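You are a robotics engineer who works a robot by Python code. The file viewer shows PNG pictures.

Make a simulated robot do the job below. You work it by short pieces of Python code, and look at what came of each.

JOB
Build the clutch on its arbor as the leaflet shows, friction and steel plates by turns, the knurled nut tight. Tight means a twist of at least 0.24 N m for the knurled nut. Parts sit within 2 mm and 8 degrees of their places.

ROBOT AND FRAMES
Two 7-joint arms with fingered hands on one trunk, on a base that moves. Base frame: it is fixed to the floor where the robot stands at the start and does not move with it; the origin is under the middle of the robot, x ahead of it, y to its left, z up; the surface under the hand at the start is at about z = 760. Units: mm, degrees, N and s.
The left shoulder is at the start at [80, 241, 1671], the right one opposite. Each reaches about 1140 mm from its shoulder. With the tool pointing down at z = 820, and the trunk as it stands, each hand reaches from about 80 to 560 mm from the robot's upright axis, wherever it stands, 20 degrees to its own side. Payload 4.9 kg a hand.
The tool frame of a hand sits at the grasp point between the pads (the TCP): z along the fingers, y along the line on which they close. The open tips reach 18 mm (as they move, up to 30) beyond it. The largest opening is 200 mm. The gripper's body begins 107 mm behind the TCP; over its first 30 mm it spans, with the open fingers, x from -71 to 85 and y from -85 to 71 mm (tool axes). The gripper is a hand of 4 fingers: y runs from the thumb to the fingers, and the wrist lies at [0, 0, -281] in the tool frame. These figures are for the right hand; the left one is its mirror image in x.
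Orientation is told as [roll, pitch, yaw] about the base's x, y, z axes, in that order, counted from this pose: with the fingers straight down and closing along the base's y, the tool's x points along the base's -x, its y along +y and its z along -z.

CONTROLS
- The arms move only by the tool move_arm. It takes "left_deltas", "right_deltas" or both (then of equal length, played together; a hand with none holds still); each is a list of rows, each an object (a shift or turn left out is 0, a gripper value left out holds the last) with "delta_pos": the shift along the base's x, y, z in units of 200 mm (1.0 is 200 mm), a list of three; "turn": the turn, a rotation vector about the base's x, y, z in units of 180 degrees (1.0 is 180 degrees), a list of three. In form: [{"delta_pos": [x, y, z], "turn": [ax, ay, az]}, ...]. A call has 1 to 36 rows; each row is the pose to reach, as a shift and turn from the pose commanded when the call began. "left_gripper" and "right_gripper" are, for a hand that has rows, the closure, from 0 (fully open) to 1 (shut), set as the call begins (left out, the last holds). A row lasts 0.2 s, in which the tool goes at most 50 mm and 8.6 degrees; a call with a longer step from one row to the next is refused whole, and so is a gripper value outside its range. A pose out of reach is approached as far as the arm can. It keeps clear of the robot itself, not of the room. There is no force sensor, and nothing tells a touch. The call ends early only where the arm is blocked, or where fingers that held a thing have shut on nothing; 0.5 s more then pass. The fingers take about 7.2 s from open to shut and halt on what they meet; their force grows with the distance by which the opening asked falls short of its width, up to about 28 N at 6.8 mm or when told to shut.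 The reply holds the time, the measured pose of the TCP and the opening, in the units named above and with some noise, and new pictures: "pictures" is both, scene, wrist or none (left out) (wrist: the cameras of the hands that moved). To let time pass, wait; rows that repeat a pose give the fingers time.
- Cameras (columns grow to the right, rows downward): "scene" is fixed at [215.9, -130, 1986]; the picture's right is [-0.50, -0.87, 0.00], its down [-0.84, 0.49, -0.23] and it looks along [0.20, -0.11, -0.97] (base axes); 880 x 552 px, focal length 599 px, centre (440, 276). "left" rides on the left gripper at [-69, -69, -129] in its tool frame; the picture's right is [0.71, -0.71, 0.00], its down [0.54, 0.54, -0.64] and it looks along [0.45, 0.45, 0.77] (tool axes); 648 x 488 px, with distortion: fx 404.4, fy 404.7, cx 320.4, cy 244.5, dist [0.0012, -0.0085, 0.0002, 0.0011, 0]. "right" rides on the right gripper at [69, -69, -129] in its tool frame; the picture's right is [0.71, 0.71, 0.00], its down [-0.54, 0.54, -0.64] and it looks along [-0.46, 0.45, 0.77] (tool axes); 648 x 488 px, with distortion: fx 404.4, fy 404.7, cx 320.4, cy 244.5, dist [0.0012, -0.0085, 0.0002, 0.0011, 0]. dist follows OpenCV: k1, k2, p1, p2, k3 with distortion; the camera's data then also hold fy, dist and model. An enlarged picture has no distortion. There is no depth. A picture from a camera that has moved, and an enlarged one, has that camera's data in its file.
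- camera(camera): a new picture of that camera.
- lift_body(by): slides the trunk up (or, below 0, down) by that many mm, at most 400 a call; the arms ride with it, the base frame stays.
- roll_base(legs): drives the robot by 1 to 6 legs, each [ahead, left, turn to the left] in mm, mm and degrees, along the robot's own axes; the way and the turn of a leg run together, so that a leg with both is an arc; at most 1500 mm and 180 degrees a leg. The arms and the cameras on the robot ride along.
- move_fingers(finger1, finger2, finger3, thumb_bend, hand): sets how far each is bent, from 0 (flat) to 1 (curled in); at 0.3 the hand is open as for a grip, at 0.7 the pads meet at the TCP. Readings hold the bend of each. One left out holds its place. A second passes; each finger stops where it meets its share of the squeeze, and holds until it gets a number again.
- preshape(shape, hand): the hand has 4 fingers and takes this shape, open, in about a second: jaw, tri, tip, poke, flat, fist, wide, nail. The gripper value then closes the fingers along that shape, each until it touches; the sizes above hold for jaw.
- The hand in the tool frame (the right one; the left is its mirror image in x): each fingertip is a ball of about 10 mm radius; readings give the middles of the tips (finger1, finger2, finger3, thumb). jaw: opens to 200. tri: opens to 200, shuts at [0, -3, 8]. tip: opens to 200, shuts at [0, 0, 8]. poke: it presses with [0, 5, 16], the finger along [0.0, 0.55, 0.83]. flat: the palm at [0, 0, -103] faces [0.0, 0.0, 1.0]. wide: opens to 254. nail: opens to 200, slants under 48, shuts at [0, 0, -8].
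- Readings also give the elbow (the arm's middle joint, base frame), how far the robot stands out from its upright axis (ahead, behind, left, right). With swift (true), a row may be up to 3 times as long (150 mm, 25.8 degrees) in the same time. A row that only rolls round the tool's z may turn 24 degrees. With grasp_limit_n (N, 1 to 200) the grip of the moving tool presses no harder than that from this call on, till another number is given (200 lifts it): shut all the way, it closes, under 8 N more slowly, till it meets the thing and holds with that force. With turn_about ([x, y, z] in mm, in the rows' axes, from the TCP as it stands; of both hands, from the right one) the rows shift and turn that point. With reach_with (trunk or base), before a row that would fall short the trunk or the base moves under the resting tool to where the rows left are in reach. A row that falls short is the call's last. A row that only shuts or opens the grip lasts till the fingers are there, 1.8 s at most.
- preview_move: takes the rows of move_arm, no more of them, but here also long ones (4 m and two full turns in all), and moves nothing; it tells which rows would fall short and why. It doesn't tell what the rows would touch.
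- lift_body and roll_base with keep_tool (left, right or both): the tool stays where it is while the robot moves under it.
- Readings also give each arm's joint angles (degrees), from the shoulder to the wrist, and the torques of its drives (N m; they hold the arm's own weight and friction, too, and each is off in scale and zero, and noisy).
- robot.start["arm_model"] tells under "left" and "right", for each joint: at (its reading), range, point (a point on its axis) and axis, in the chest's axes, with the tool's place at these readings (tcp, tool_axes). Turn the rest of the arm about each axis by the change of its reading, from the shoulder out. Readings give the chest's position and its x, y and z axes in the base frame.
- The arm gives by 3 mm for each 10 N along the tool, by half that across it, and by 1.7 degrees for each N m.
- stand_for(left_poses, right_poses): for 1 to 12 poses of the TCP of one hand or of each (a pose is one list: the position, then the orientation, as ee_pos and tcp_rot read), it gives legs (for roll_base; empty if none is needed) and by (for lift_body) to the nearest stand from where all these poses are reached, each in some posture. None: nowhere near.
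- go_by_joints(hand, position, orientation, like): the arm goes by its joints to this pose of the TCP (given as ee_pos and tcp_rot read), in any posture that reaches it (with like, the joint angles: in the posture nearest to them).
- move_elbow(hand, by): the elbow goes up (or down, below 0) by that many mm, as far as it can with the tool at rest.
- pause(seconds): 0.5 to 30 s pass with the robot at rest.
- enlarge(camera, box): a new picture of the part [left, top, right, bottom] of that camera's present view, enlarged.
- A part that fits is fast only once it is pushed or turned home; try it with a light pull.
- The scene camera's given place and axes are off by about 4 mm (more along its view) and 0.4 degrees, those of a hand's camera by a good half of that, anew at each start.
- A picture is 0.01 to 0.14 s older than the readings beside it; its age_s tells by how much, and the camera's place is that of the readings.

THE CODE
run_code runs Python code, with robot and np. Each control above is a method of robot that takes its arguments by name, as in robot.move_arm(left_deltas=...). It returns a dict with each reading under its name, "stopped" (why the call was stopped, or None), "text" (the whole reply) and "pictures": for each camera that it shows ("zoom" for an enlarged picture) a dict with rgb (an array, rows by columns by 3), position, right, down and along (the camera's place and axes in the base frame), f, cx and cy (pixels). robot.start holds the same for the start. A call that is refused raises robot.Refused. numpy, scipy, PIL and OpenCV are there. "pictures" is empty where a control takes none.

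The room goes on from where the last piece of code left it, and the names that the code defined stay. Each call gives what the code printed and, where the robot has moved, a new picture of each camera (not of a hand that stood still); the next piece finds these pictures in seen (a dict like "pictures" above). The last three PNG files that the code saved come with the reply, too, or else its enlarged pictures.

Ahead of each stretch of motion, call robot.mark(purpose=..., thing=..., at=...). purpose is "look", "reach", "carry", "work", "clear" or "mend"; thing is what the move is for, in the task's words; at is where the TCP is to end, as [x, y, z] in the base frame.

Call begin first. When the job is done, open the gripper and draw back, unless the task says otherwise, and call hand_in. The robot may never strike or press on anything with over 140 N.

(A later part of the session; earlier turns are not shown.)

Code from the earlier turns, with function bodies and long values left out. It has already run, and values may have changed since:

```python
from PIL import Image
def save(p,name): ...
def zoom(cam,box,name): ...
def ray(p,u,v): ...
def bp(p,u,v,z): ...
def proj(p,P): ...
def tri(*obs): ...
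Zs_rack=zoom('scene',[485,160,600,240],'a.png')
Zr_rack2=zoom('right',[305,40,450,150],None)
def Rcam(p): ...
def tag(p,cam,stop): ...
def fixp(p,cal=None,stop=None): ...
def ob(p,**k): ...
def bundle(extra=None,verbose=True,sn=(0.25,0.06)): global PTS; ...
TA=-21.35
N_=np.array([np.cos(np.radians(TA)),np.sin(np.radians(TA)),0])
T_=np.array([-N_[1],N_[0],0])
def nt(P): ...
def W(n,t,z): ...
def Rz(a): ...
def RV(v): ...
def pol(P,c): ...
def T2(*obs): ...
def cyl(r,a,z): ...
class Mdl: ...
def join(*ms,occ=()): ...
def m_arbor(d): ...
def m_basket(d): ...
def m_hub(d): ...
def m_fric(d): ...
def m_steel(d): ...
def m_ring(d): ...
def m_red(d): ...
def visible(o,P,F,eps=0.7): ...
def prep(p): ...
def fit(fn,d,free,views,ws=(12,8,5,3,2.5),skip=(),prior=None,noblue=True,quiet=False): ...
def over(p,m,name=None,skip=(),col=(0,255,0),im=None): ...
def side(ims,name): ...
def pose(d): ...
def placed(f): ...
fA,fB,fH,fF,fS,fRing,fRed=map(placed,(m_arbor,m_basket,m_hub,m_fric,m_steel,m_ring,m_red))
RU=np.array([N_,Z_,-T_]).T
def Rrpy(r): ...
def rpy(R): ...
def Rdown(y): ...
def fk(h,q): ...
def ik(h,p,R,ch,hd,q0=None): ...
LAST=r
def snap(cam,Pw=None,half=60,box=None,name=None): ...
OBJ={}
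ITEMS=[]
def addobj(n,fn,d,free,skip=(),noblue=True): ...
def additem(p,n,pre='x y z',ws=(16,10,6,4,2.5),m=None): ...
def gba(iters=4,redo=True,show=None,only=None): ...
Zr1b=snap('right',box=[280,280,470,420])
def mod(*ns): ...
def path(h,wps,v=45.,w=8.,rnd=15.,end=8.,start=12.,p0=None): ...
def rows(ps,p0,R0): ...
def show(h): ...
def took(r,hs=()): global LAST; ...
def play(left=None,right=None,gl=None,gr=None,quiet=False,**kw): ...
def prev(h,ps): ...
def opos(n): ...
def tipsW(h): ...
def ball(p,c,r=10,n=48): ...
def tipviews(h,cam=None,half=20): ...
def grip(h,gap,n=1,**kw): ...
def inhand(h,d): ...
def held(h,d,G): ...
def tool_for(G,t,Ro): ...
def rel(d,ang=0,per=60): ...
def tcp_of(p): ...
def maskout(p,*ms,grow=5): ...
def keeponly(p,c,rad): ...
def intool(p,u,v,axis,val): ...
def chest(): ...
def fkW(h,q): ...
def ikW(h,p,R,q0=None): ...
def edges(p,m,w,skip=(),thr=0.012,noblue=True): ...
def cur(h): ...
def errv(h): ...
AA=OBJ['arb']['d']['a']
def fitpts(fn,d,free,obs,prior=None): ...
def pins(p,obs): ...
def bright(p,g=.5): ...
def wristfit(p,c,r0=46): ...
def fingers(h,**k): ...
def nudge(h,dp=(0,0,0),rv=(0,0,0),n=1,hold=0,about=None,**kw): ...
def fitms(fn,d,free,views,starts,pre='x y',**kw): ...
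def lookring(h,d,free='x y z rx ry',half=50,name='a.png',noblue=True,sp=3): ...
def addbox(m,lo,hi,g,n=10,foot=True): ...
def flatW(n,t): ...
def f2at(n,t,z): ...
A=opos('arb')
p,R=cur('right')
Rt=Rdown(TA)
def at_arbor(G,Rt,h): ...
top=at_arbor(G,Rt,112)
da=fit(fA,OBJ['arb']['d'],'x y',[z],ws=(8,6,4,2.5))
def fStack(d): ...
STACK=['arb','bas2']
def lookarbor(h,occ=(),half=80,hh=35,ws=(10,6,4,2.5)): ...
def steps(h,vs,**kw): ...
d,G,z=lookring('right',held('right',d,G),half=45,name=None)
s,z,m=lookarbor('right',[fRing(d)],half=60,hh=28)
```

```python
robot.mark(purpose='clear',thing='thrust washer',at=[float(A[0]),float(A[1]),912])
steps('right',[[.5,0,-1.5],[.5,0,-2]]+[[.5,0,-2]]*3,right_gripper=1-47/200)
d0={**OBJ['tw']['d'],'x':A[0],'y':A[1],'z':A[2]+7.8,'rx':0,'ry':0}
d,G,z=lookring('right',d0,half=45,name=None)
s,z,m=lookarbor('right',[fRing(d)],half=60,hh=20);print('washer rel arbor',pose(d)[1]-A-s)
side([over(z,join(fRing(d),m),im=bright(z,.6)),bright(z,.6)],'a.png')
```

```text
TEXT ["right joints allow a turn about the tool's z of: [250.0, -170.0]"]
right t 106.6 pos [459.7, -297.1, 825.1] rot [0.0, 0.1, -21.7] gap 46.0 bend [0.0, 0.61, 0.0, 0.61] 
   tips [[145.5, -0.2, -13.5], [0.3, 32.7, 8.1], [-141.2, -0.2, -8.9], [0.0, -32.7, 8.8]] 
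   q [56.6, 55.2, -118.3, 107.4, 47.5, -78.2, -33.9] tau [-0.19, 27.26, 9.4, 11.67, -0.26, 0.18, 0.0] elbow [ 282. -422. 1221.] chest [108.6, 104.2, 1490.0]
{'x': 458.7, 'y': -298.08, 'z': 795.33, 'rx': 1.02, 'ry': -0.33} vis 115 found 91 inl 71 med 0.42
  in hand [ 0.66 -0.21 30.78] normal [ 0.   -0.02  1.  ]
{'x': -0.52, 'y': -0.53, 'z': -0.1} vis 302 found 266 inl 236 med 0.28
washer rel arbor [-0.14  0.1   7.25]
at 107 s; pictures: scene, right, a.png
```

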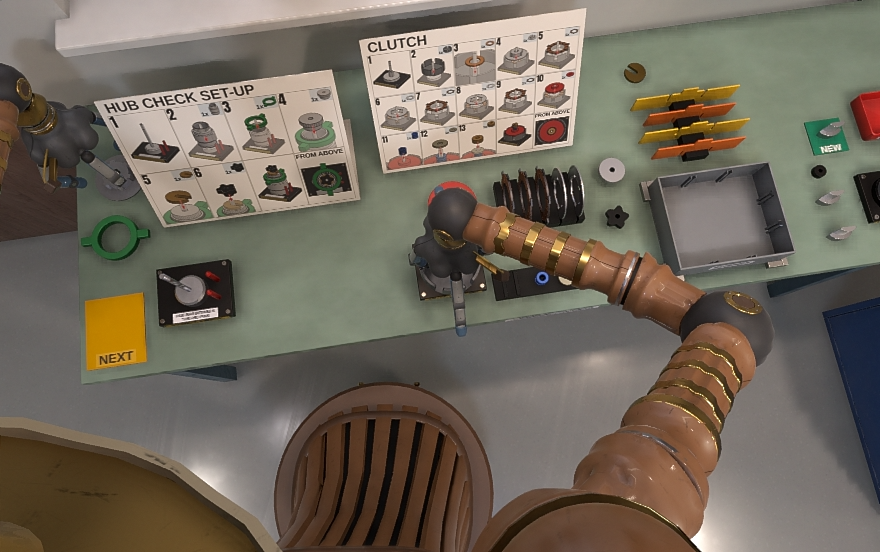

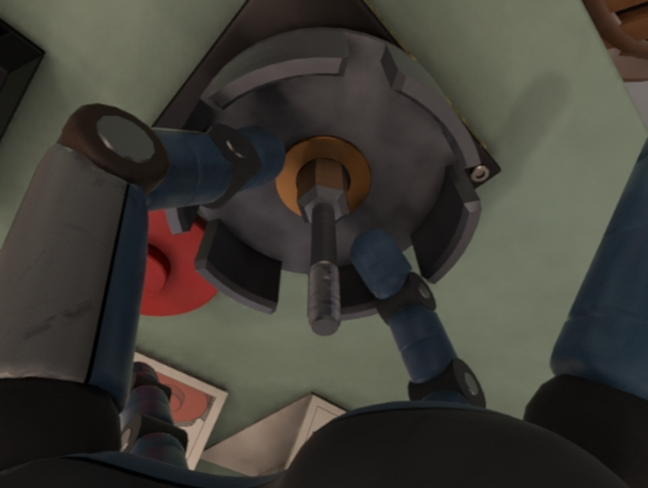

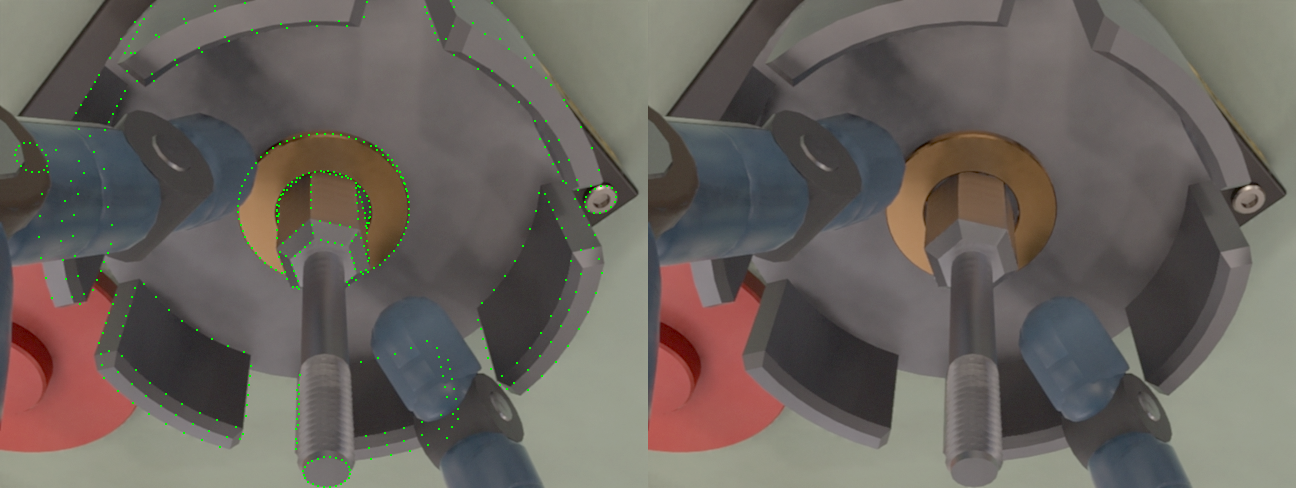

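```python
dTWs={**d};OBJ['tws']=dict(fn=fRing,d={**d,'x':A[0],'y':A[1],'z':A[2]+7.4,'rx':0,'ry':0},free=[],skip=(),noblue=True)
dHb=dict(OBJ['hub']['d']);dHb.update(z=dHb['z']+dHb['hf']-5,h=dHb['h']-dHb['hf']+5,hf=5)
z=snap('left',pose(dHb)[1]+[0,0,10],65);dh=fit(fH,dHb,'x y z a',[z],skip=('bot',),ws=(10,6,4,2.5));print(pose(dh)[1]-pose(dHb)[1],inhand('left',dh)[1])
Hh=(pose(dh)[1]+pose(dHb)[1])/2;YH=dh['a']-180
p,R=cur('right')
psr=path('right',[([p[0],p[1],915],R,30),(W(560,-200,932),Rdown(TA-25)),(W(600,-430,935),Rdown(TA-90))],rnd=25)
prev('right',psr)
psl=path('left',[([Hh[0],Hh[1],Hh[2]+25+4.3],Rdown(YH))],v=10,end=4)
robot.mark(purpose='reach',thing='hub',at=[float(x) for x in psl[-1][0]])
play(left=psl,right=psr,gl=78)
z=snap('left',Hh+[0,0,15],65);dh=fit(fH,dh,'x y z a',[z],skip=('bot',),ws=(16,10,6,4,2.5));print(inhand('left',dh)[1])
over(z,join(fH(dh),*[ball(z,c) for c in tipsW('left')]),'a.png',im=bright(z,.7))
```

```text
{'x': 990.01, 'y': 218.65, 'z': 759.42, 'a': 20.73} vis 237 found 222 inl 219 med 0.14
[-0.93  0.31 -0.13] [-2.62  2.28 85.76]
preview 17 every row is in reach
right fingertips at the last pose, as now bent (base frame): [[455.0, -483.0, 947.0], [432.0, -631.0, 926.0], [350.0, -750.0, 943.0], [371.0, -607.0, 926.0]]
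TEXT ["left joints allow a turn about the tool's z of: [130.0, -230.0]", "right joints allow a turn about the tool's z of: [190.0, -190.0]"]
left t 110.5 pos [990.9, 216.6, 787.6] rot [-0.1, -0.1, -159.3] gap 78.1 bend [0.55, 0.54, 0.54, 0.54] 
   tips [[-49.2, -0.9, 8.0], [0.1, 48.9, 8.0], [49.1, 0.0, 8.3], [0.7, -48.5, 7.9]] 
   q [52.3, 47.1, -69.6, 50.9, 44.9, -76.4, -43.2] tau [-1.93, 36.68, 6.48, 6.09, -0.22, -0.25, 0.14] elbow [ 445.  567. 1195.] chest [108.4, 102.1, 1488.5]
   rows 17 miss [ 0.97 -1.95  0.65] [0.14 0.04 0.06]
right t 110.5 pos [401.2, -618.6, 932.8] rot [-0.5, 0.0, -111.2] gap 46.0 bend [0.0, 0.61, 0.0, 0.61] 
   tips [[145.5, -0.2, -13.5], [0.3, 32.7, 8.1], [-144.4, -0.2, -10.2], [0.0, -32.7, 8.8]] 
   q [74.6, 55.6, -92.0, 93.8, 55.6, -90.7, 10.8] tau [0.68, 35.71, 10.66, 10.94, -0.36, 0.24, 0.06] elbow [ 186. -475. 1237.] chest [108.4, 102.1, 1488.5]
   rows 17 miss [-1.13  0.08 -1.62] [0.26 0.46 0.11]
{'x': 990.91, 'y': 217.66, 'z': 759.34, 'a': 20.8} vis 237 found 226 inl 220 med 0.10
[-0.11 -1.15 30.11]
at 110 s; pictures: scene, right, left, a.png
```

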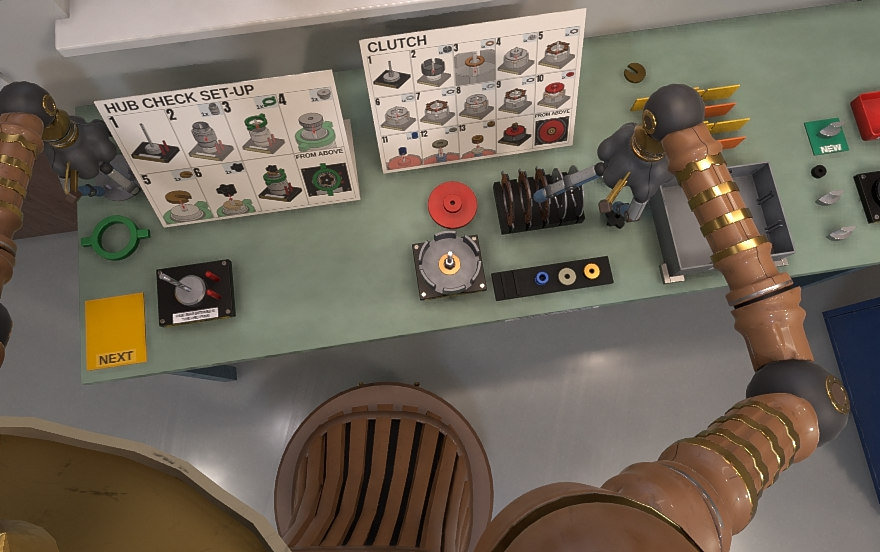

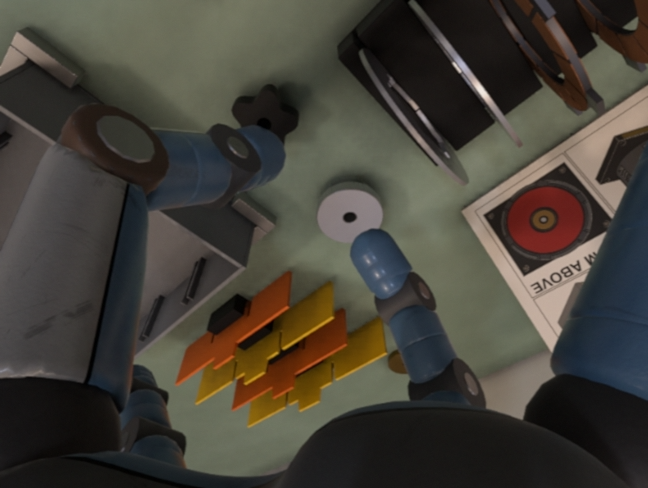

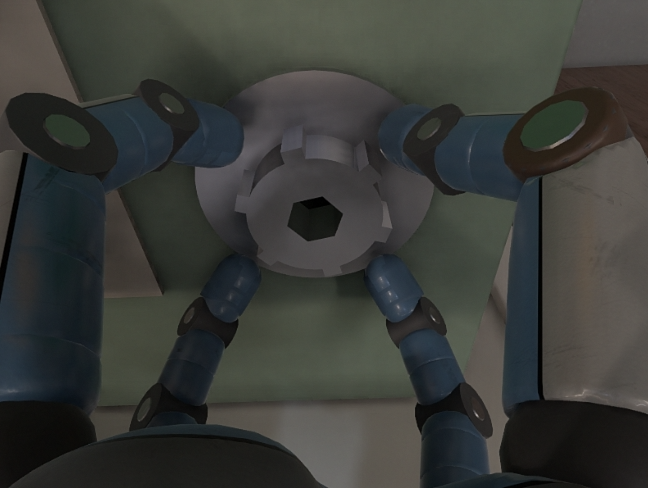

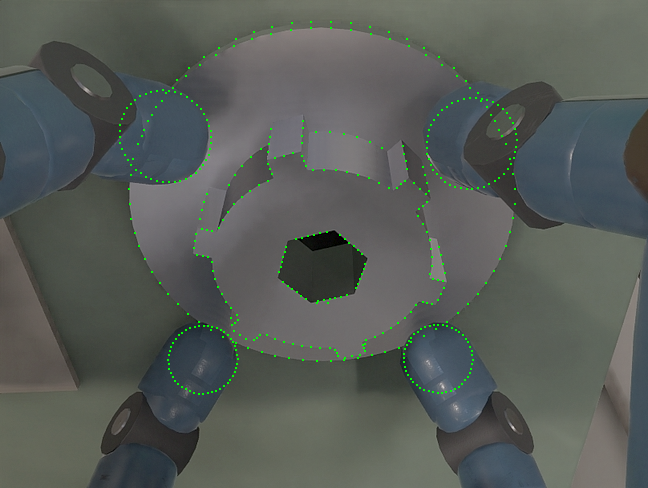

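```python
steps('left',[[0,.7,-1.5]]*9,left_gripper=1.0)
def lookpart(h,fn,d,free='x y z rx ry rz',half=70,name='a.png',skip=(),off=(0,0,0),sp=2.5,extra=()):
    z=snap(h,pose(d)[1]+off,half)
    d=fitms(fn,{'rx':0,'ry':0,'rz':0,**d},free,[z]+list(extra),[{}]+[{'x':a,'y':b} for a,b in ((sp,0),(-sp,0),(0,sp),(0,-sp))],skip=skip)
    G=inhand(h,d);print('  in hand',G[1],'axis in hand',G[0][:,2],'normal',nt(pose(d)[0][:,2]))
    if name: over(z,join(fn(d),*[ball(z,c) for c in tipsW(h)]),name,im=bright(z,.6))
    return d,G,z
dh,GH,z=lookpart('left',fH,dh,skip=('bot',),off=(0,0,12),name=None)
tp=np.array(LAST['left_fingertips'])
if abs(tp[0,0]-tp[2,0])<74:
    robot.mark(purpose='carry',thing='hub',at=[float(A[0]),float(A[1]),835])
    steps('left',[[0,0,4],[0,0,10],[0,0,20]])
    dh,GH,z=lookpart('left',fH,held('left',dh,GH),skip=('bot',),off=(0,0,12))
```

```text
TEXT ["left joints allow a turn about the tool's z of: [130.0, -230.0]"]
left t 112.8 pos [990.2, 217.1, 785.7] rot [-0.1, -0.1, -159.3] gap 59.5 bend [0.61, 0.59, 0.6, 0.57] 
   tips [[-34.1, 0.3, 6.6], [-0.1, 38.4, 6.1], [34.8, 0.9, 6.6], [-0.2, -38.6, 7.5]] 
   q [52.2, 47.1, -69.6, 50.4, 44.9, -76.1, -43.4] tau [-1.94, 40.17, 7.61, 8.3, -0.36, -0.3, 0.07] elbow [ 446.  564. 1197.] chest [108.9, 102.3, 1488.4]
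{'x': 990.39, 'y': 218.52, 'z': 758.49, 'rx': -0.01, 'ry': 0.07, 'rz': -0.22} vis 197 found 187 inl 173 med 0.10
  in hand [-0.23 -0.24 26.93] axis in hand [-0. -0. -1.] normal [0. 0. 1.]
TEXT ["left joints allow a turn about the tool's z of: [130.0, -230.0]"]
left t 114.3 pos [991.9, 218.2, 806.7] rot [-0.1, -0.1, -159.3] gap 59.5 bend [0.61, 0.59, 0.6, 0.57] 
   tips [[-34.1, 0.3, 6.6], [-0.1, 38.4, 6.1], [34.8, 0.9, 6.6], [-0.2, -38.6, 7.5]] 
   q [53.8, 47.2, -69.5, 54.3, 44.4, -79.0, -42.4] tau [-2.15, 40.69, 8.25, 8.14, -0.25, -0.21, 0.06] elbow [ 439.  573. 1198.] chest [109.0, 102.7, 1488.4]
{'x': 992.22, 'y': 218.89, 'z': 780.3, 'rx': 0.11, 'ry': 0.09, 'rz': 0.02} vis 197 found 190 inl 182 med 0.10
  in hand [-0.19 -0.21 27.08] axis in hand [ 0.  0. -1.] normal [ 0. -0.  1.]
at 114 s; pictures: scene, left, a.png
```

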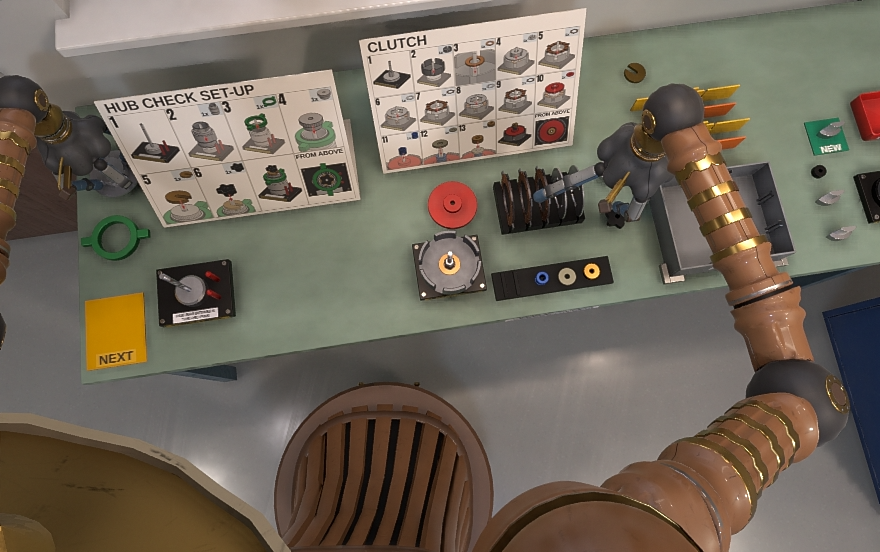

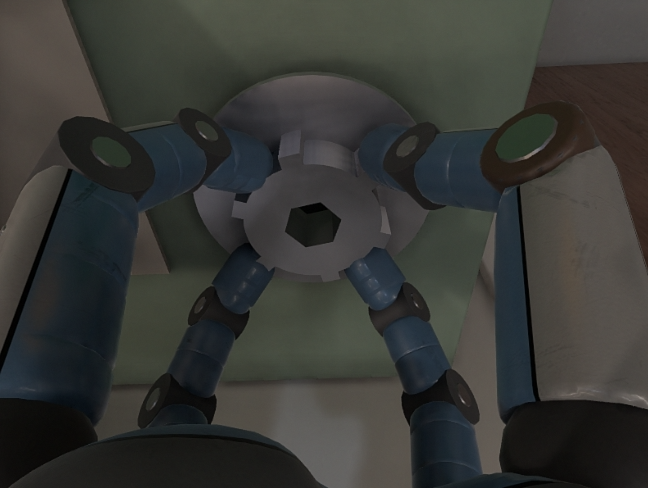

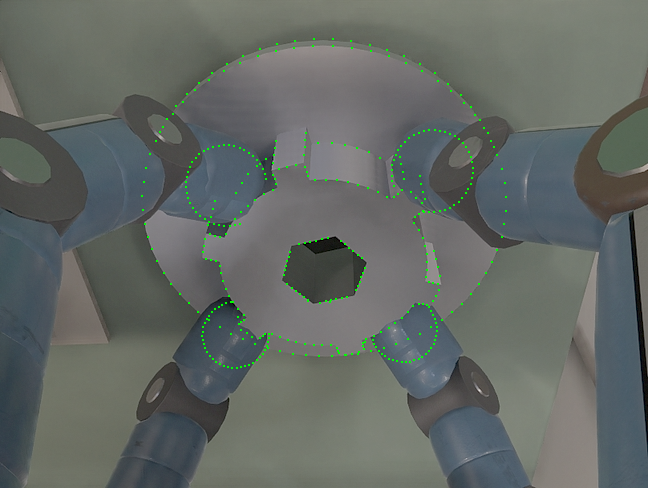

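```python
p,R=cur('left');pt,Rt=tool_for(GH,A+[0,0,106],Rz(AA+60));print(rpy(Rt))
psl=path('left',[(p+[0,0,35],R,25),(W(690,578,905),R),(W(682,250,922),Rdown(-150)),(pt,Rt)],v=42,rnd=60)
r=prev('left',psl)
if 'every row' in r['text']:
    play(left=psl)
    dh,GH,z=lookpart('left',fH,held('left',dh,GH),skip=('bot',),off=(0,0,12),name=None);rel(dh)
    s,z,m=lookarbor('left',[fH(dh)],half=90);print('hub rel arbor',pose(dh)[1]-A-s)
    over(z,join(fH(dh),m),'a.png',im=bright(z,.6))
```

```text
[   0.08    0.03 -141.31]
preview 25 every row is in reach
left fingertips at the last pose, as now bent (base frame): [[431.0, -319.0, 913.0], [482.0, -328.0, 914.0], [486.0, -277.0, 913.0], [433.0, -268.0, 913.0]]
TEXT ["left joints allow a turn about the tool's z of: [250.0, -140.0]"]
left t 120.5 pos [458.4, -298.3, 922.0] rot [0.3, -0.1, -141.0] gap 59.8 bend [0.61, 0.59, 0.61, 0.57] 
   tips [[-34.1, 0.3, 6.6], [-1.1, 38.4, 6.4], [33.6, -0.2, 6.2], [-0.2, -38.6, 7.5]] 
   q [0.4, 33.1, -64.5, 92.6, 30.5, -105.3, 48.1] tau [-2.23, 29.02, 7.52, 10.57, -0.2, -0.09, 0.09] elbow [ 424.  287. 1125.] chest [105.3, 99.4, 1491.2]
   rows 25 miss [-0.03  0.87 -0.29] [-0.3  -0.1   0.24]
{'x': 459.28, 'y': -296.95, 'z': 893.91, 'rx': -0.25, 'ry': -0.35, 'rz': -0.33} vis 194 found 172 inl 160 med 0.08
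  in hand [-0.29 -0.26 27.06] axis in hand [-0.   -0.01 -1.  ] normal [-0.01  0.01  1.  ]
  to arbor: offset [ -0.09   0.7  105.74] tilt [-0.45  0.55] turn -0.09
{'x': 0.57, 'y': 2.15, 'z': 0.13} vis 120 found 115 inl 95 med 0.28
hub rel arbor [ -0.66  -1.45 105.61]
at 121 s; pictures: scene, left, a.png
```

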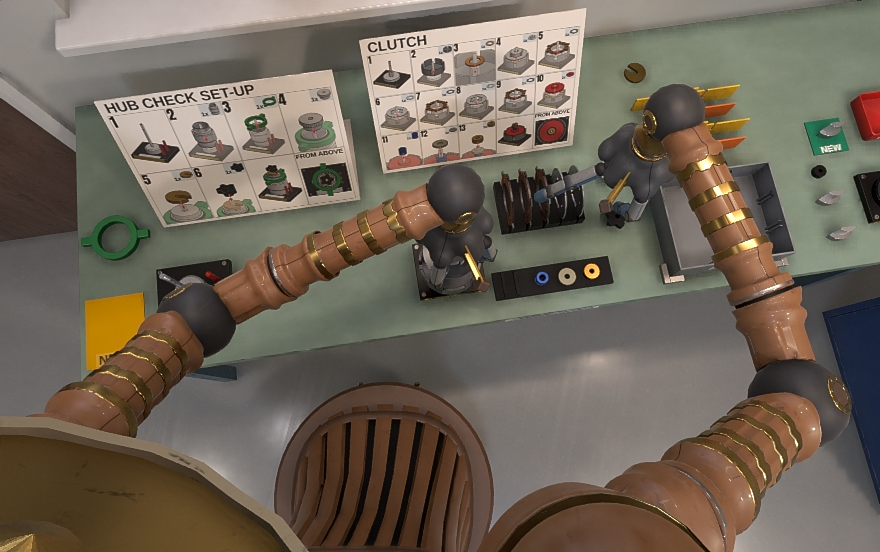

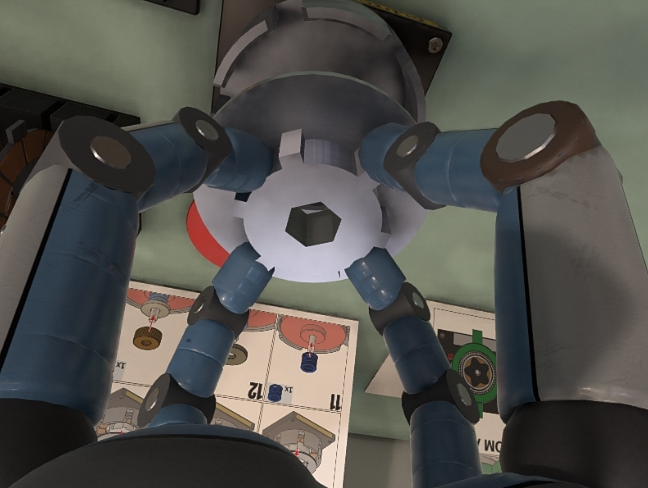

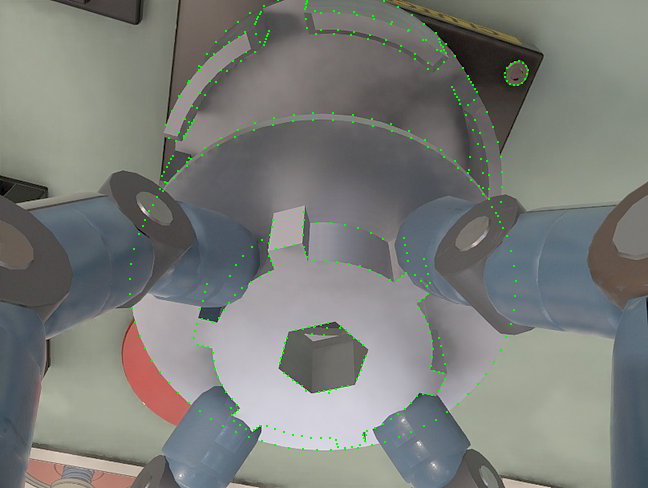

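```python
pt,Rt=tool_for(GH,A+s+[0,0,43],Rz(AA+60))
play(left=path('left',[(pt,Rt)],v=20))
dh,GH,z=lookpart('left',fH,held('left',dh,GH),skip=('bot',),off=(0,0,12),name=None);rel(dh)
s,z,m=lookarbor('left',[fH(dh)],half=85,hh=55);print('hub rel arbor',pose(dh)[1]-A-s)
over(z,join(fH(dh),m),'a.png',im=bright(z,.6))
```

```text
TEXT ["left joints allow a turn about the tool's z of: [240.0, -140.0]"]
left t 121.9 pos [459.7, -296.0, 859.2] rot [-0.3, 0.1, -141.0] gap 59.8 bend [0.61, 0.59, 0.6, 0.57] 
   tips [[-34.1, 0.3, 6.6], [-1.1, 38.4, 6.4], [33.6, -0.2, 6.2], [-0.2, -38.6, 7.5]] 
   q [0.4, 31.2, -66.4, 86.0, 28.7, -98.5, 46.0] tau [-2.2, 29.08, 7.31, 11.86, -0.21, -0.32, 0.19] elbow [ 410.  288. 1117.] chest [105.6, 99.2, 1489.4]
   rows 5 miss [-0.31  0.   -0.66] [ 0.1  -0.12 -0.06]
{'x': 459.66, 'y': -295.39, 'z': 830.68, 'rx': -0.03, 'ry': 0.0, 'rz': 0.21} vis 196 found 172 inl 153 med 0.14
  in hand [-0.27 -0.31 27.02] axis in hand [-0.   -0.01 -1.  ] normal [-0. -0.  1.]
  to arbor: offset [ 0.3   2.25 42.5 ] tilt [-0.12 -0.06] turn 0.14
{'x': 0.29, 'y': 1.24, 'z': 0.31} vis 164 found 148 inl 124 med 0.30
hub rel arbor [ 0.01  1.01 42.19]
at 122 s; pictures: scene, left, a.png
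```

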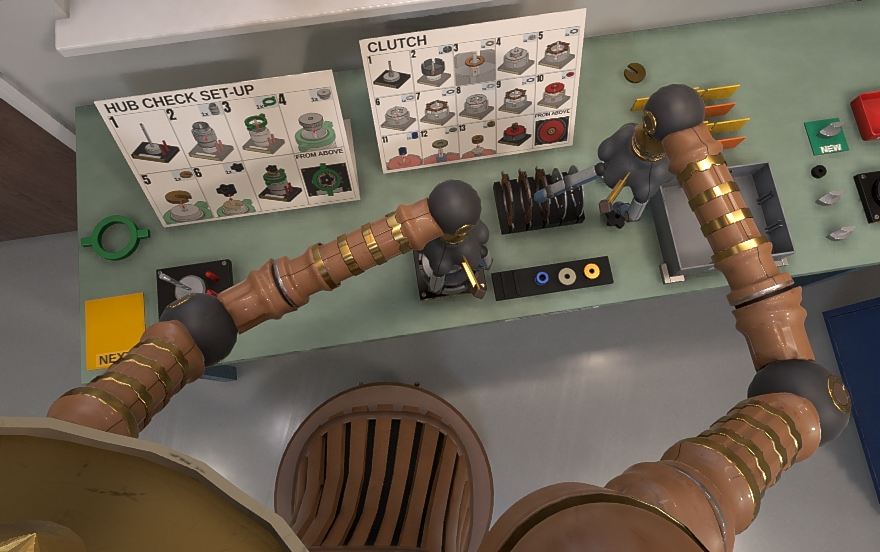

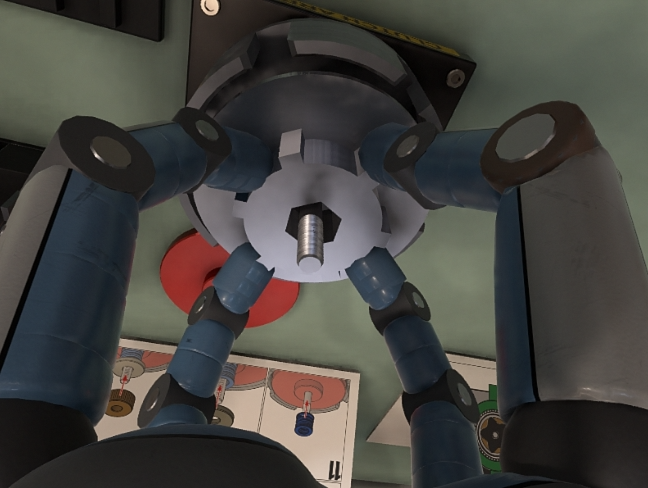

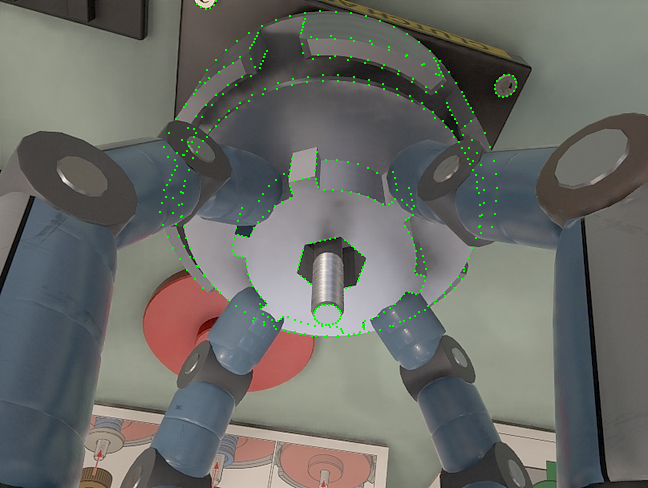

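```python
steps('left',[[0,-1,-4],[0,-1,-8],[0,-1,-11.5],[0,-1,-14.5],[0,-1,-18],[0,-1,-22],[0,-1,-26]])
dh,G,z=lookpart('left',fH,held('left',dh,GH),skip=('bot',),off=(0,0,12),name=None);rel(dh)
s,z,m=lookarbor('left',[fH(dh)],half=85,hh=45);print('hub rel arbor',pose(dh)[1]-A-s)
over(z,join(fH(dh),m),'a.png',im=bright(z,.6))
```

```text
TEXT ["left joints allow a turn about the tool's z of: [240.0, -140.0]"]
left t 123.6 pos [460.0, -298.2, 832.2] rot [-0.3, 0.1, -141.1] gap 59.8 bend [0.61, 0.59, 0.6, 0.57] 
   tips [[-34.1, 0.3, 6.6], [-1.1, 38.4, 6.4], [35.5, 0.2, 6.3], [-0.2, -38.6, 7.5]] 
   q [-0.3, 30.5, -66.4, 82.7, 27.8, -95.4, 45.1] tau [-2.27, 27.88, 6.69, 12.15, 0.01, -0.02, 0.07] elbow [ 402.  288. 1114.] chest [105.5, 99.2, 1489.4]
{'x': 459.43, 'y': -296.85, 'z': 804.98, 'rx': -0.06, 'ry': 0.02, 'rz': -0.01} vis 199 found 181 inl 158 med 0.14
  in hand [-0.28 -0.28 27.  ] axis in hand [ 0.   -0.01 -1.  ] normal [-0. -0.  1.]
  to arbor: offset [ 0.06  0.8  16.8 ] tilt [-0.15 -0.09] turn 0.09
{'x': 0.55, 'y': 1.0, 'z': 0.25} vis 203 found 188 inl 160 med 0.20
hub rel arbor [-0.49 -0.2  16.55]
at 124 s; pictures: scene, left, a.png
```

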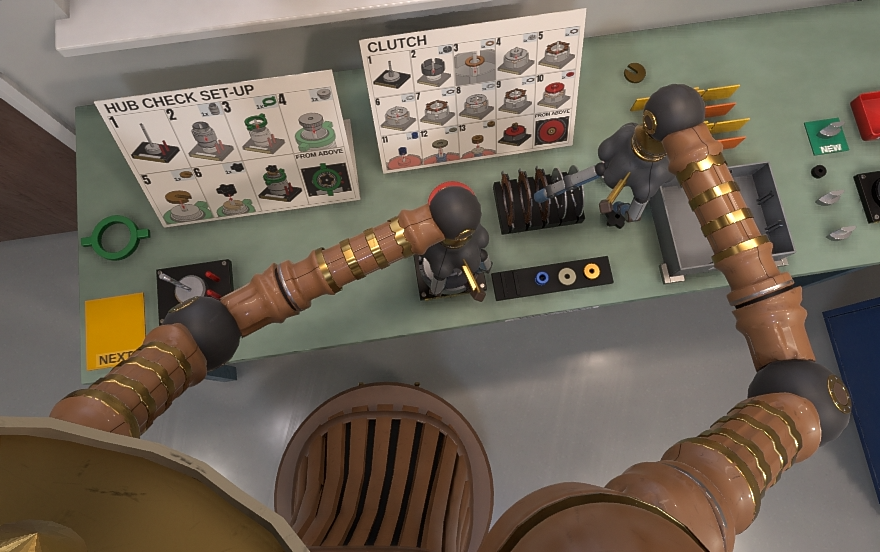

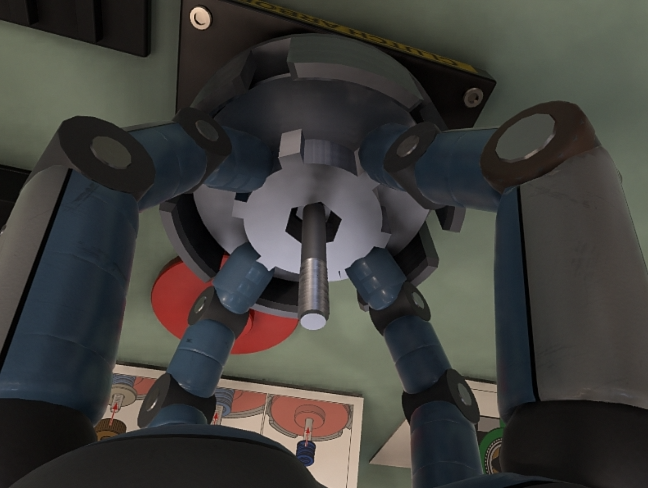

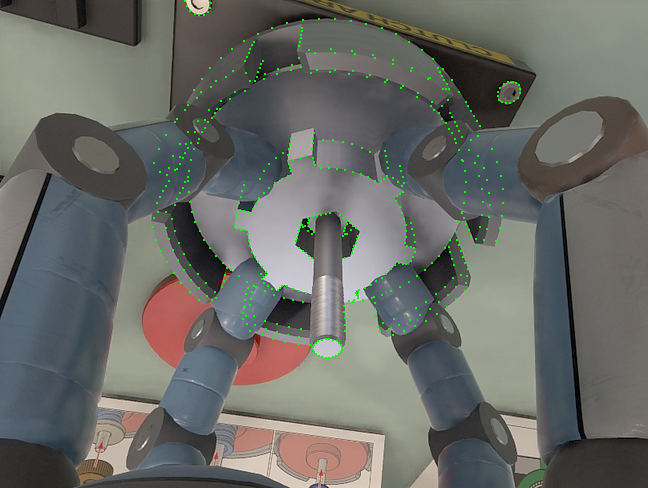

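```python
robot.mark(purpose='clear',thing='hub',at=[float(x) for x in W(545,225,905)])
steps('left',[[0,0,0]]*3+[[0,0,3],[0,0,10],[0,0,25],[0,0,48],[0,0,70],[0,0,82]],left_gripper=1-67/200)
d0={**dHb,'x':A[0],'y':A[1],'z':A[2]+7.5,'a':AA}
dh,G,z=lookpart('left',fH,d0,skip=('bot',),off=(0,0,12),name=None)
s,z,m=lookarbor('left',[fH(dh)],half=85,hh=45);print('hub rel arbor',pose(dh)[1]-A-s)
over(z,join(fH(dh),m),'a.png',im=bright(z,.6))
Zr9=snap('right',W(645,-345,825),75);bright(Zr9,.6).save('b.png')
bright(Zr1b,.6).crop((100,130,400,470)).resize((900,1020),Image.LANCZOS).save('c.png')
```

```text
TEXT ["left joints allow a turn about the tool's z of: [250.0, -140.0]"]
left t 126.5 pos [458.2, -297.7, 914.6] rot [-0.2, 0.1, -141.0] gap 67.4 bend [0.57, 0.57, 0.57, 0.56] 
   tips [[-42.4, 0.0, 7.9], [0.5, 42.3, 7.9], [42.7, -0.3, 8.0], [-0.7, -43.5, 8.1]] 
   q [0.2, 33.1, -64.5, 91.6, 30.7, -105.0, 47.9] tau [-2.77, 27.13, 6.05, 8.77, -0.09, -0.22, 0.21] elbow [ 424.  287. 1126.] chest [105.1, 99.6, 1489.9]
{'x': 457.95, 'y': -296.82, 'z': 797.28, 'rx': 0.1, 'ry': -0.06, 'rz': 0.1} vis 238 found 217 inl 203 med 0.12
  in hand [  0.14  -0.21 118.63] axis in hand [-0. -0. -1.] normal [-0. -0.  1.]
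{'x': -0.94, 'y': 0.62, 'z': 1.02} vis 240 found 230 inl 202 med 0.20
hub rel arbor [-0.48  0.21  8.08]
at 127 s; pictures: scene, left, a.png, b.png, c.png
```

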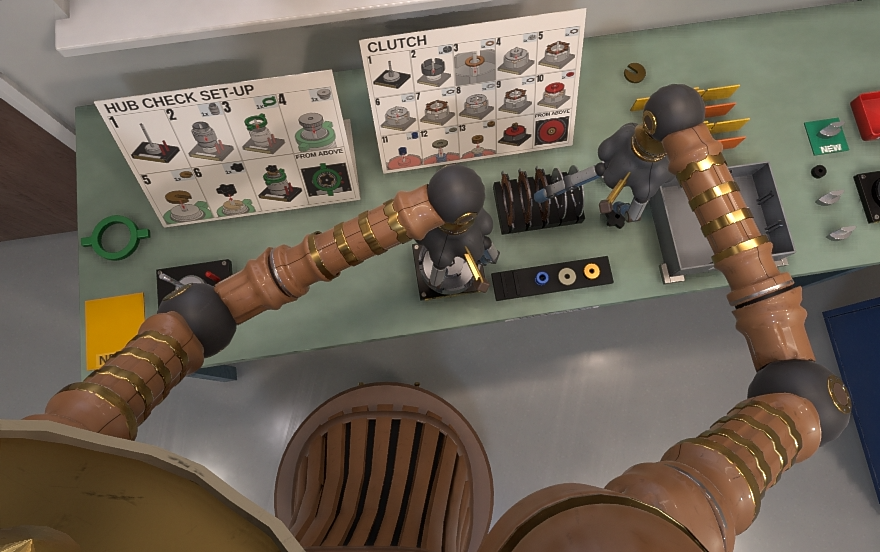

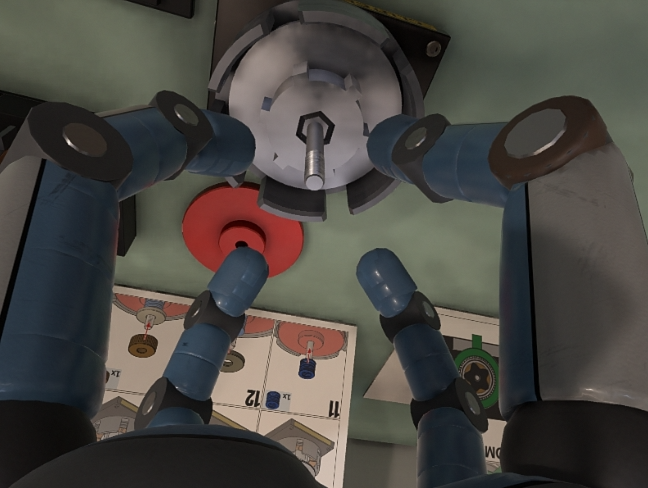

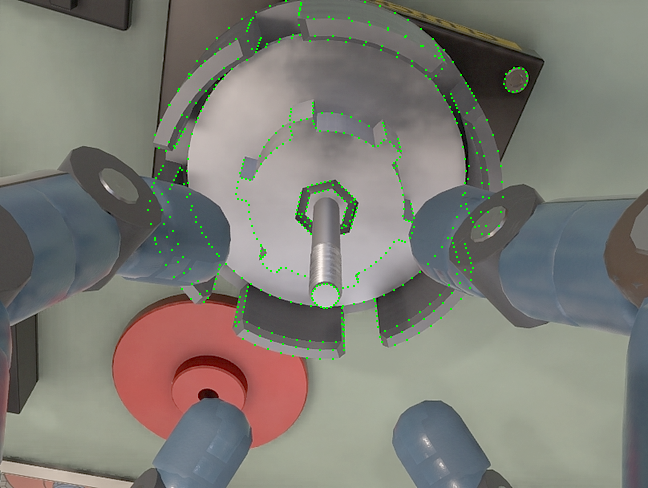

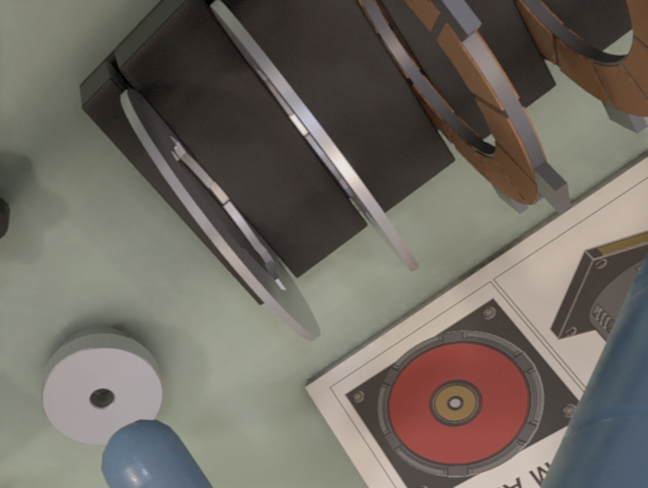

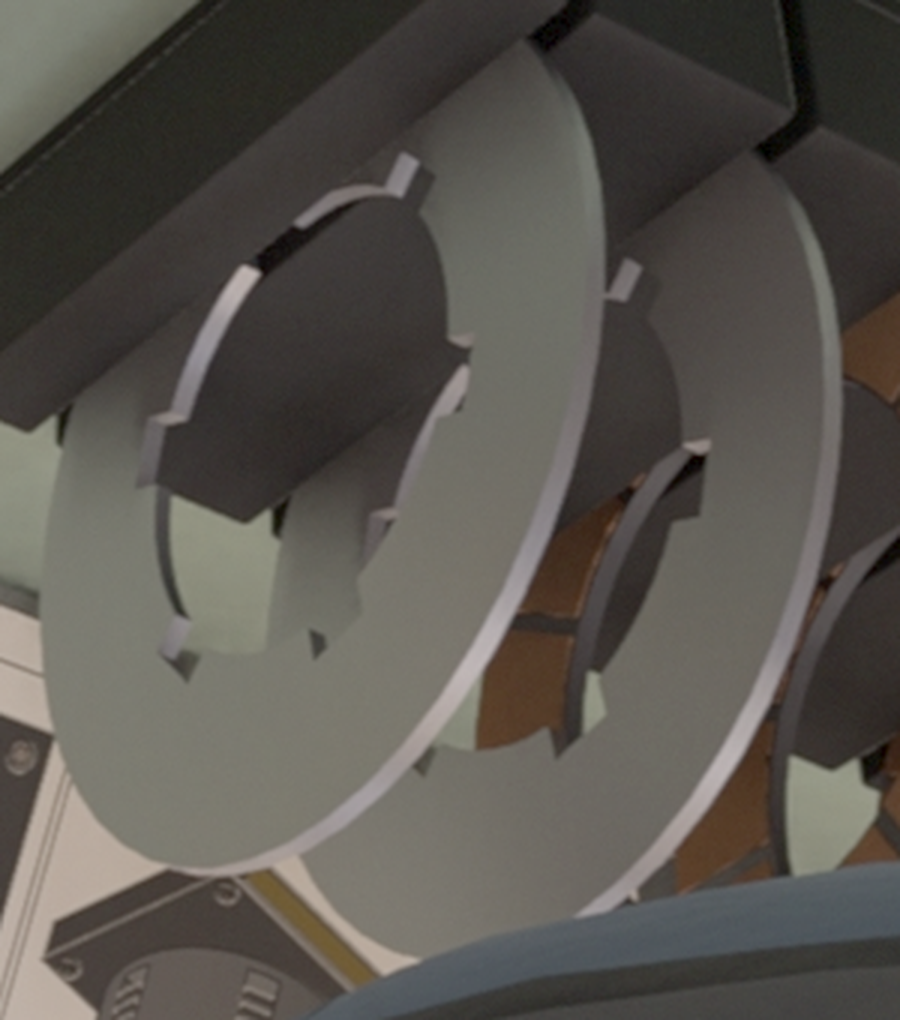

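```python
Zl20=z
addobj('hub2',fH,{**dHb,'x':A[0],'y':A[1],'z':A[2]+8,'a':AA},'x y z',skip=('bot',))
Zl20['_occ']=[mod('bas2'),mod('hub2')]
for n in ('hub2','bas2','arb','red'): additem(Zl20,n,ws=(8,6,4,2.5))
def m_rack():
    m=Mdl();addbox(m,(590.5,-408,760),(700.5,-232.5,788.3),'rack');return m.done().at(Rz(TA),np.zeros(3))
RACK=m_rack()
for i in (0,1):
    c=opos('F3')-T_*36.05*(i+1)-[0,0,4.9]
    addobj('S%d'%(i+1),fS,dict(x=c[0],y=c[1],z=c[2],R0=RU,rx=0,ry=0,rz=0,a=30,ro=53.1,ri=28.7,rt=33.4,w=5,w2=5.5,h=1.5),'x y z ro ri rt w w2 h')
PL=['F1','F2','F3','S1','S2']
for p in (Zs_rack,Zr_rack2,Zr1b,Zr9): p['_occ']=[RACK,mod(*PL)]
for n in ('S1','S2'):
    for p in (Zs_rack,Zr_rack2,Zr1b): additem(p,n,pre=None)
M=mod(*PL);fn=lambda d:M.at(np.eye(3),np.array([d['x'],d['y'],d['z']]))
sh=fit(fn,dict(x=0,y=0,z=0),'x y z',[Zr9],ws=(10,6,4,2.5))
def additems_shifted(p,ns,sh):
    for n in ns:
        o=OBJ[n];dd=dict(o['d'])
        for k in 'xyz': dd[k]+=sh[k]
        ITEMS.append(dict(p=p,n=n,e=edges(p,o['fn'](dd),2.5,o['skip'])))
additems_shifted(Zr9,['F2','F3','S1','S2'],sh)
gba(5,show=['arb','hub2','bas2','red']+PL)
for n in PL: print(n,nt(opos(n)))
A=opos('arb');side([over(Zr9,mod(*PL)),over(Zr1b,mod(*PL))],'a.png')
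RLpark=RV(-N_*20)@Rdown(-246)
psl=path('left',[(W(545,60,915),Rdown(-190)),(W(545,225,905),RLpark)],rnd=40);print(nt(RLpark[:,2]));prev('left',psl)
```

```text
item l65 hub2 shift [-1.49  0.78  1.22] inl 195 of 221
  item l65 bas2 shift [-0.96  0.65  0.97] inl 199 of 284
  item l65 arb shift [-1.16  0.62  1.58] inl 71 of 77
  item l65 red shift [-1.65  0.82  1.83] inl 112 of 128
{'x': -0.1, 'y': 1.99, 'z': 0.3} vis 410 found 402 inl 314 med 0.58
scene [-2.95  1.73 -2.2  -0.44  0.32  0.13] sd [0.59 0.92 1.69 0.04 0.02 0.02]
left [ 2.68 -1.51 -1.31  0.02  0.21 -0.02] sd [0.24 1.1  1.31 0.04 0.04 0.04]
right [-0.88  0.33 -0.99 -0.23  0.02  0.03] sd [0.3  1.1  1.31 0.05 0.05 0.04]
arb {'x': 459.62, 'y': -297.18, 'z': 788.62, 'a': -21.38, 'rd': 39.96, 'rh': 11.58, 'rh2': 8.08, 'h1': 27.48, 'h2': 30.74, 'rt': 4.01, 'ht': 90.81, 'rs': 4.37, 'hs': -11.23, 'sx': 51.1, 'sy': 61.12} sd [0.2  0.2  1.69]
red {'x': 575.76, 'y': -373.74, 'h': 19.05, 'ro': 52.03, 'hf': 8.88, 'rb': 19.13, 'ri': 5.46} sd [0.21 0.21 1.7 ]
F1 {'x': 511.75, 'y': -465.93, 'z': 820.68, 'ro': 53.64, 'ri': 35.53, 'rt': 61.97, 'w': 7.07, 'h': 2.04} sd [0.21 0.21 1.69]
F2 {'x': 498.66, 'y': -499.54, 'z': 820.67, 'ro': 53.56, 'ri': 35.73, 'rt': 62.03, 'w': 7.22, 'h': 2.11} sd [0.21 0.21 1.69]
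F3 {'x': 485.45, 'y': -533.09, 'z': 820.83, 'ro': 53.65, 'ri': 35.59, 'rt': 62.0, 'w': 7.17, 'h': 2.1} sd [0.21 0.22 1.69]
bas2 {'x': 459.37, 'y': -297.45, 'z': 788.89, 'a': -21.32} sd [0.2  0.2  1.69]
hub2 {'x': 459.05, 'y': -297.02, 'z': 796.76} sd [0.25 0.21 1.72]
S1 {'x': 472.29, 'y': -566.62, 'z': 815.83, 'ro': 53.0, 'ri': 28.76, 'rt': 33.33, 'w': 4.37, 'w2': 5.42, 'h': 1.41} sd [0.22 0.22 1.69]
S2 {'x': 459.16, 'y': -600.18, 'z': 815.81, 'ro': 53.03, 'ri': 28.76, 'rt': 33.22, 'w': 4.46, 'w2': 5.93, 'h': 1.4} sd [0.22 0.23 1.69]
l65 [-0.11 -0.01  1.02 -0.03  0.   -0.07]
r65 [-0.14  0.26  0.67 -0.05 -0.01 -0.03]
[('s0', 'arb', 239, 0.8), ('s0', 'tw', 120, 0.78), ('s0', 'wa', 120, 0.56), ('s0', 'nut', 120, 0.92), ('l65', 'hub2', 206, 0.13), ('l65', 'bas2', 225, 0.33), ('l65', 'arb', 77, 0.14), ('l65', 'red', 130, 0.32), ('r65', 'F2', 28, 0.42), ('r65', 'F3', 87, 0.35), ('r65', 'S1', 98, 0.38), ('r65', 'S2', 224, 0.42)]
F1 [ 646.26 -247.65  820.68]
F2 [ 646.3  -283.71  820.67]
F3 [ 646.21 -319.77  820.83]
S1 [ 646.16 -355.79  815.83]
S2 [ 646.16 -391.83  815.81]
[-0.   -0.34 -0.94]
preview 18 every row is in reach
left fingertips at the last pose, as now bent (base frame): [[571.0, 46.0, 885.0], [551.0, -7.0, 906.0], [607.0, -29.0, 906.0], [628.0, 24.0, 885.0]]
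at 127 s; pictures: scene, a.png
```

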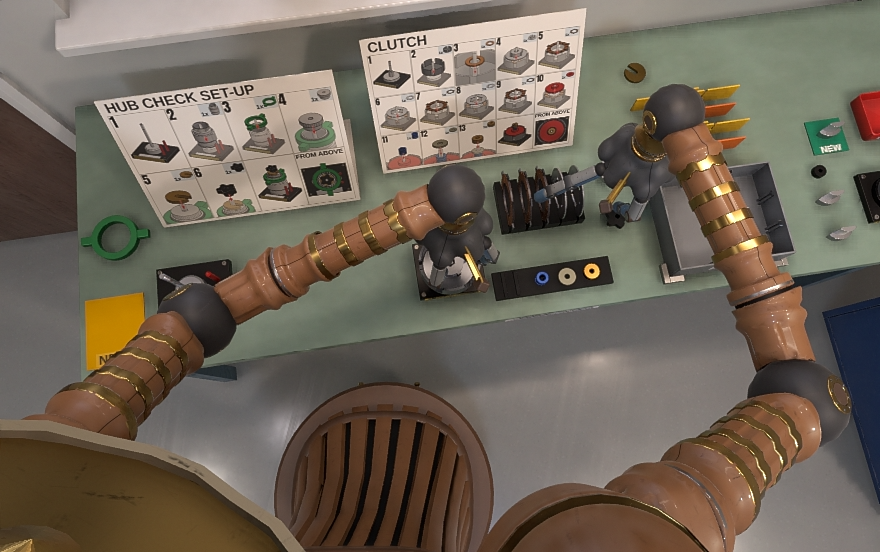

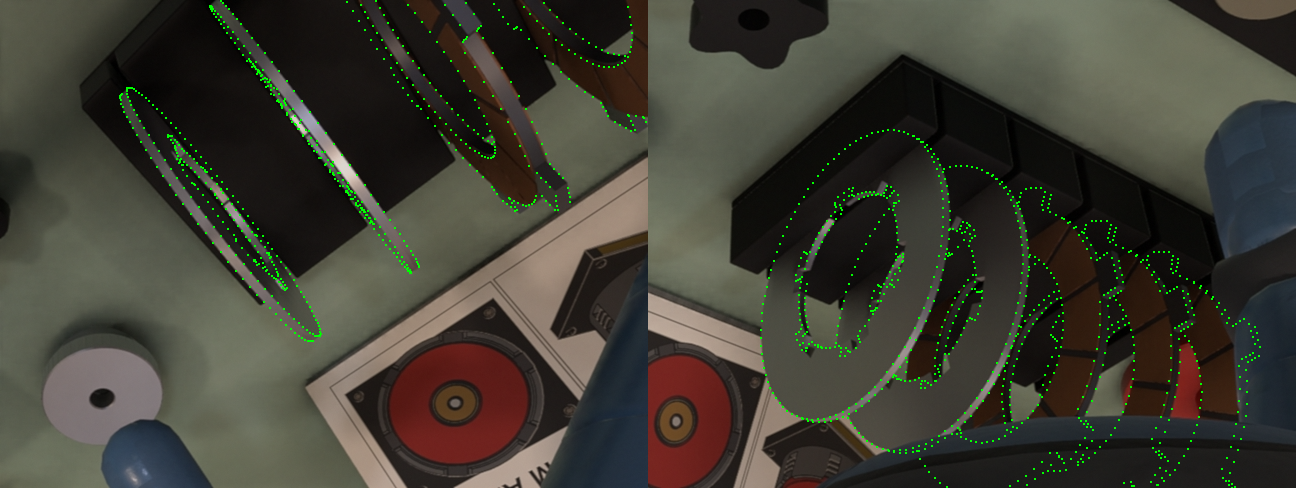

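```python
STACK=['arb','bas2','hub2']
GP=np.array([0.3,-0.7,10.])
def Rlean(a): return RV(-N_*a)@Rdown(TA-90)     # a>0: the hand leans to the left (+T)
RF=Rlean(20);C=opos('F1')
def tcp_for(c,R): return np.array(c,float)-R@GP
p,R=cur('right')
psr=path('right',[(W(640,-320,938),Rlean(10)),(tcp_for(C+[0,0,85],RF),RF),(tcp_for(C+[0,0,30],RF),RF)],v=18,w=4,rnd=25)
psr=[(p,R)]*3+psr;print(len(psr),len(psl));r=prev('right',psr)
robot.mark(purpose='reach',thing='friction plate',at=[float(x) for x in tcp_for(C,RF)])
if 'every row' in r['text']:
    play(left=psl,right=psr,gr=138,gl=150)
    z=snap('right',C,85);z['_occ']=[RACK,mod(*PL)];Zr10=z
    M=mod(*PL);sh=fit(fn,dict(x=0,y=0,z=0),'x y z',[z],ws=(10,6,4,2.5))
    over(z,join(fn(sh),*[ball(z,c) for c in tipsW('right')]),'a.png',im=bright(z,.6))
    zs=snap('scene',C+[0,0,20],110);over(zs,join(mod('F1'),*[ball(zs,c) for c in tipsW('right')]),'b.png')
```

```text
18 18
preview 18 every row is in reach
right fingertips at the last pose, as now bent (base frame): [[566.0, -331.0, 823.0], [543.0, -477.0, 853.0], [465.0, -585.0, 921.0], [482.0, -453.0, 853.0]]
TEXT ["left joints allow a turn about the tool's z of: [150.0, -270.0]", "right joints allow a turn about the tool's z of: [170.0, -240.0]"]
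left t 131.3 pos [590.9, 11.6, 902.7] rot [14.3, 13.9, 116.0] gap 147.4 bend [0.4, 0.4, 0.4, 0.41] 
   tips [[-84.3, -0.5, 8.2], [0.0, 84.8, 8.4], [84.8, -0.1, 7.8], [-0.3, -84.4, 8.5]] 
   q [76.9, 55.5, -120.4, 121.9, 54.0, -68.9, -71.6] tau [-2.26, 20.06, 8.96, 6.97, -0.02, 0.56, 0.09] elbow [ 339.  680. 1219.] chest [107.6, 103.0, 1489.4]
   rows 18 miss [ 0.82  0.69 -2.37] [ 0.1  -0.05  0.27]
right t 131.3 pos [514.7, -462.5, 861.1] rot [0.3, -20.1, -111.6] gap 138.1 bend [0.0, 0.43, 0.0, 0.43] 
   tips [[145.5, -0.2, -13.5], [0.4, 77.8, 9.1], [-144.4, -0.2, -10.2], [-0.1, -78.1, 8.1]] 
   q [50.7, 50.2, -100.7, 93.2, 33.9, -96.5, 40.2] tau [-0.19, 31.96, 9.64, 11.42, -0.95, -0.22, -0.04] elbow [ 310. -386. 1199.] chest [107.6, 103.0, 1489.4]
   rows 18 miss [-0.47  1.39  2.62] [-0.12 -0.33 -0.21]
{'x': -1.1, 'y': -0.7, 'z': 0.64} vis 541 found 534 inl 417 med 0.58
at 131 s; pictures: scene, right, left, a.png, b.png
```

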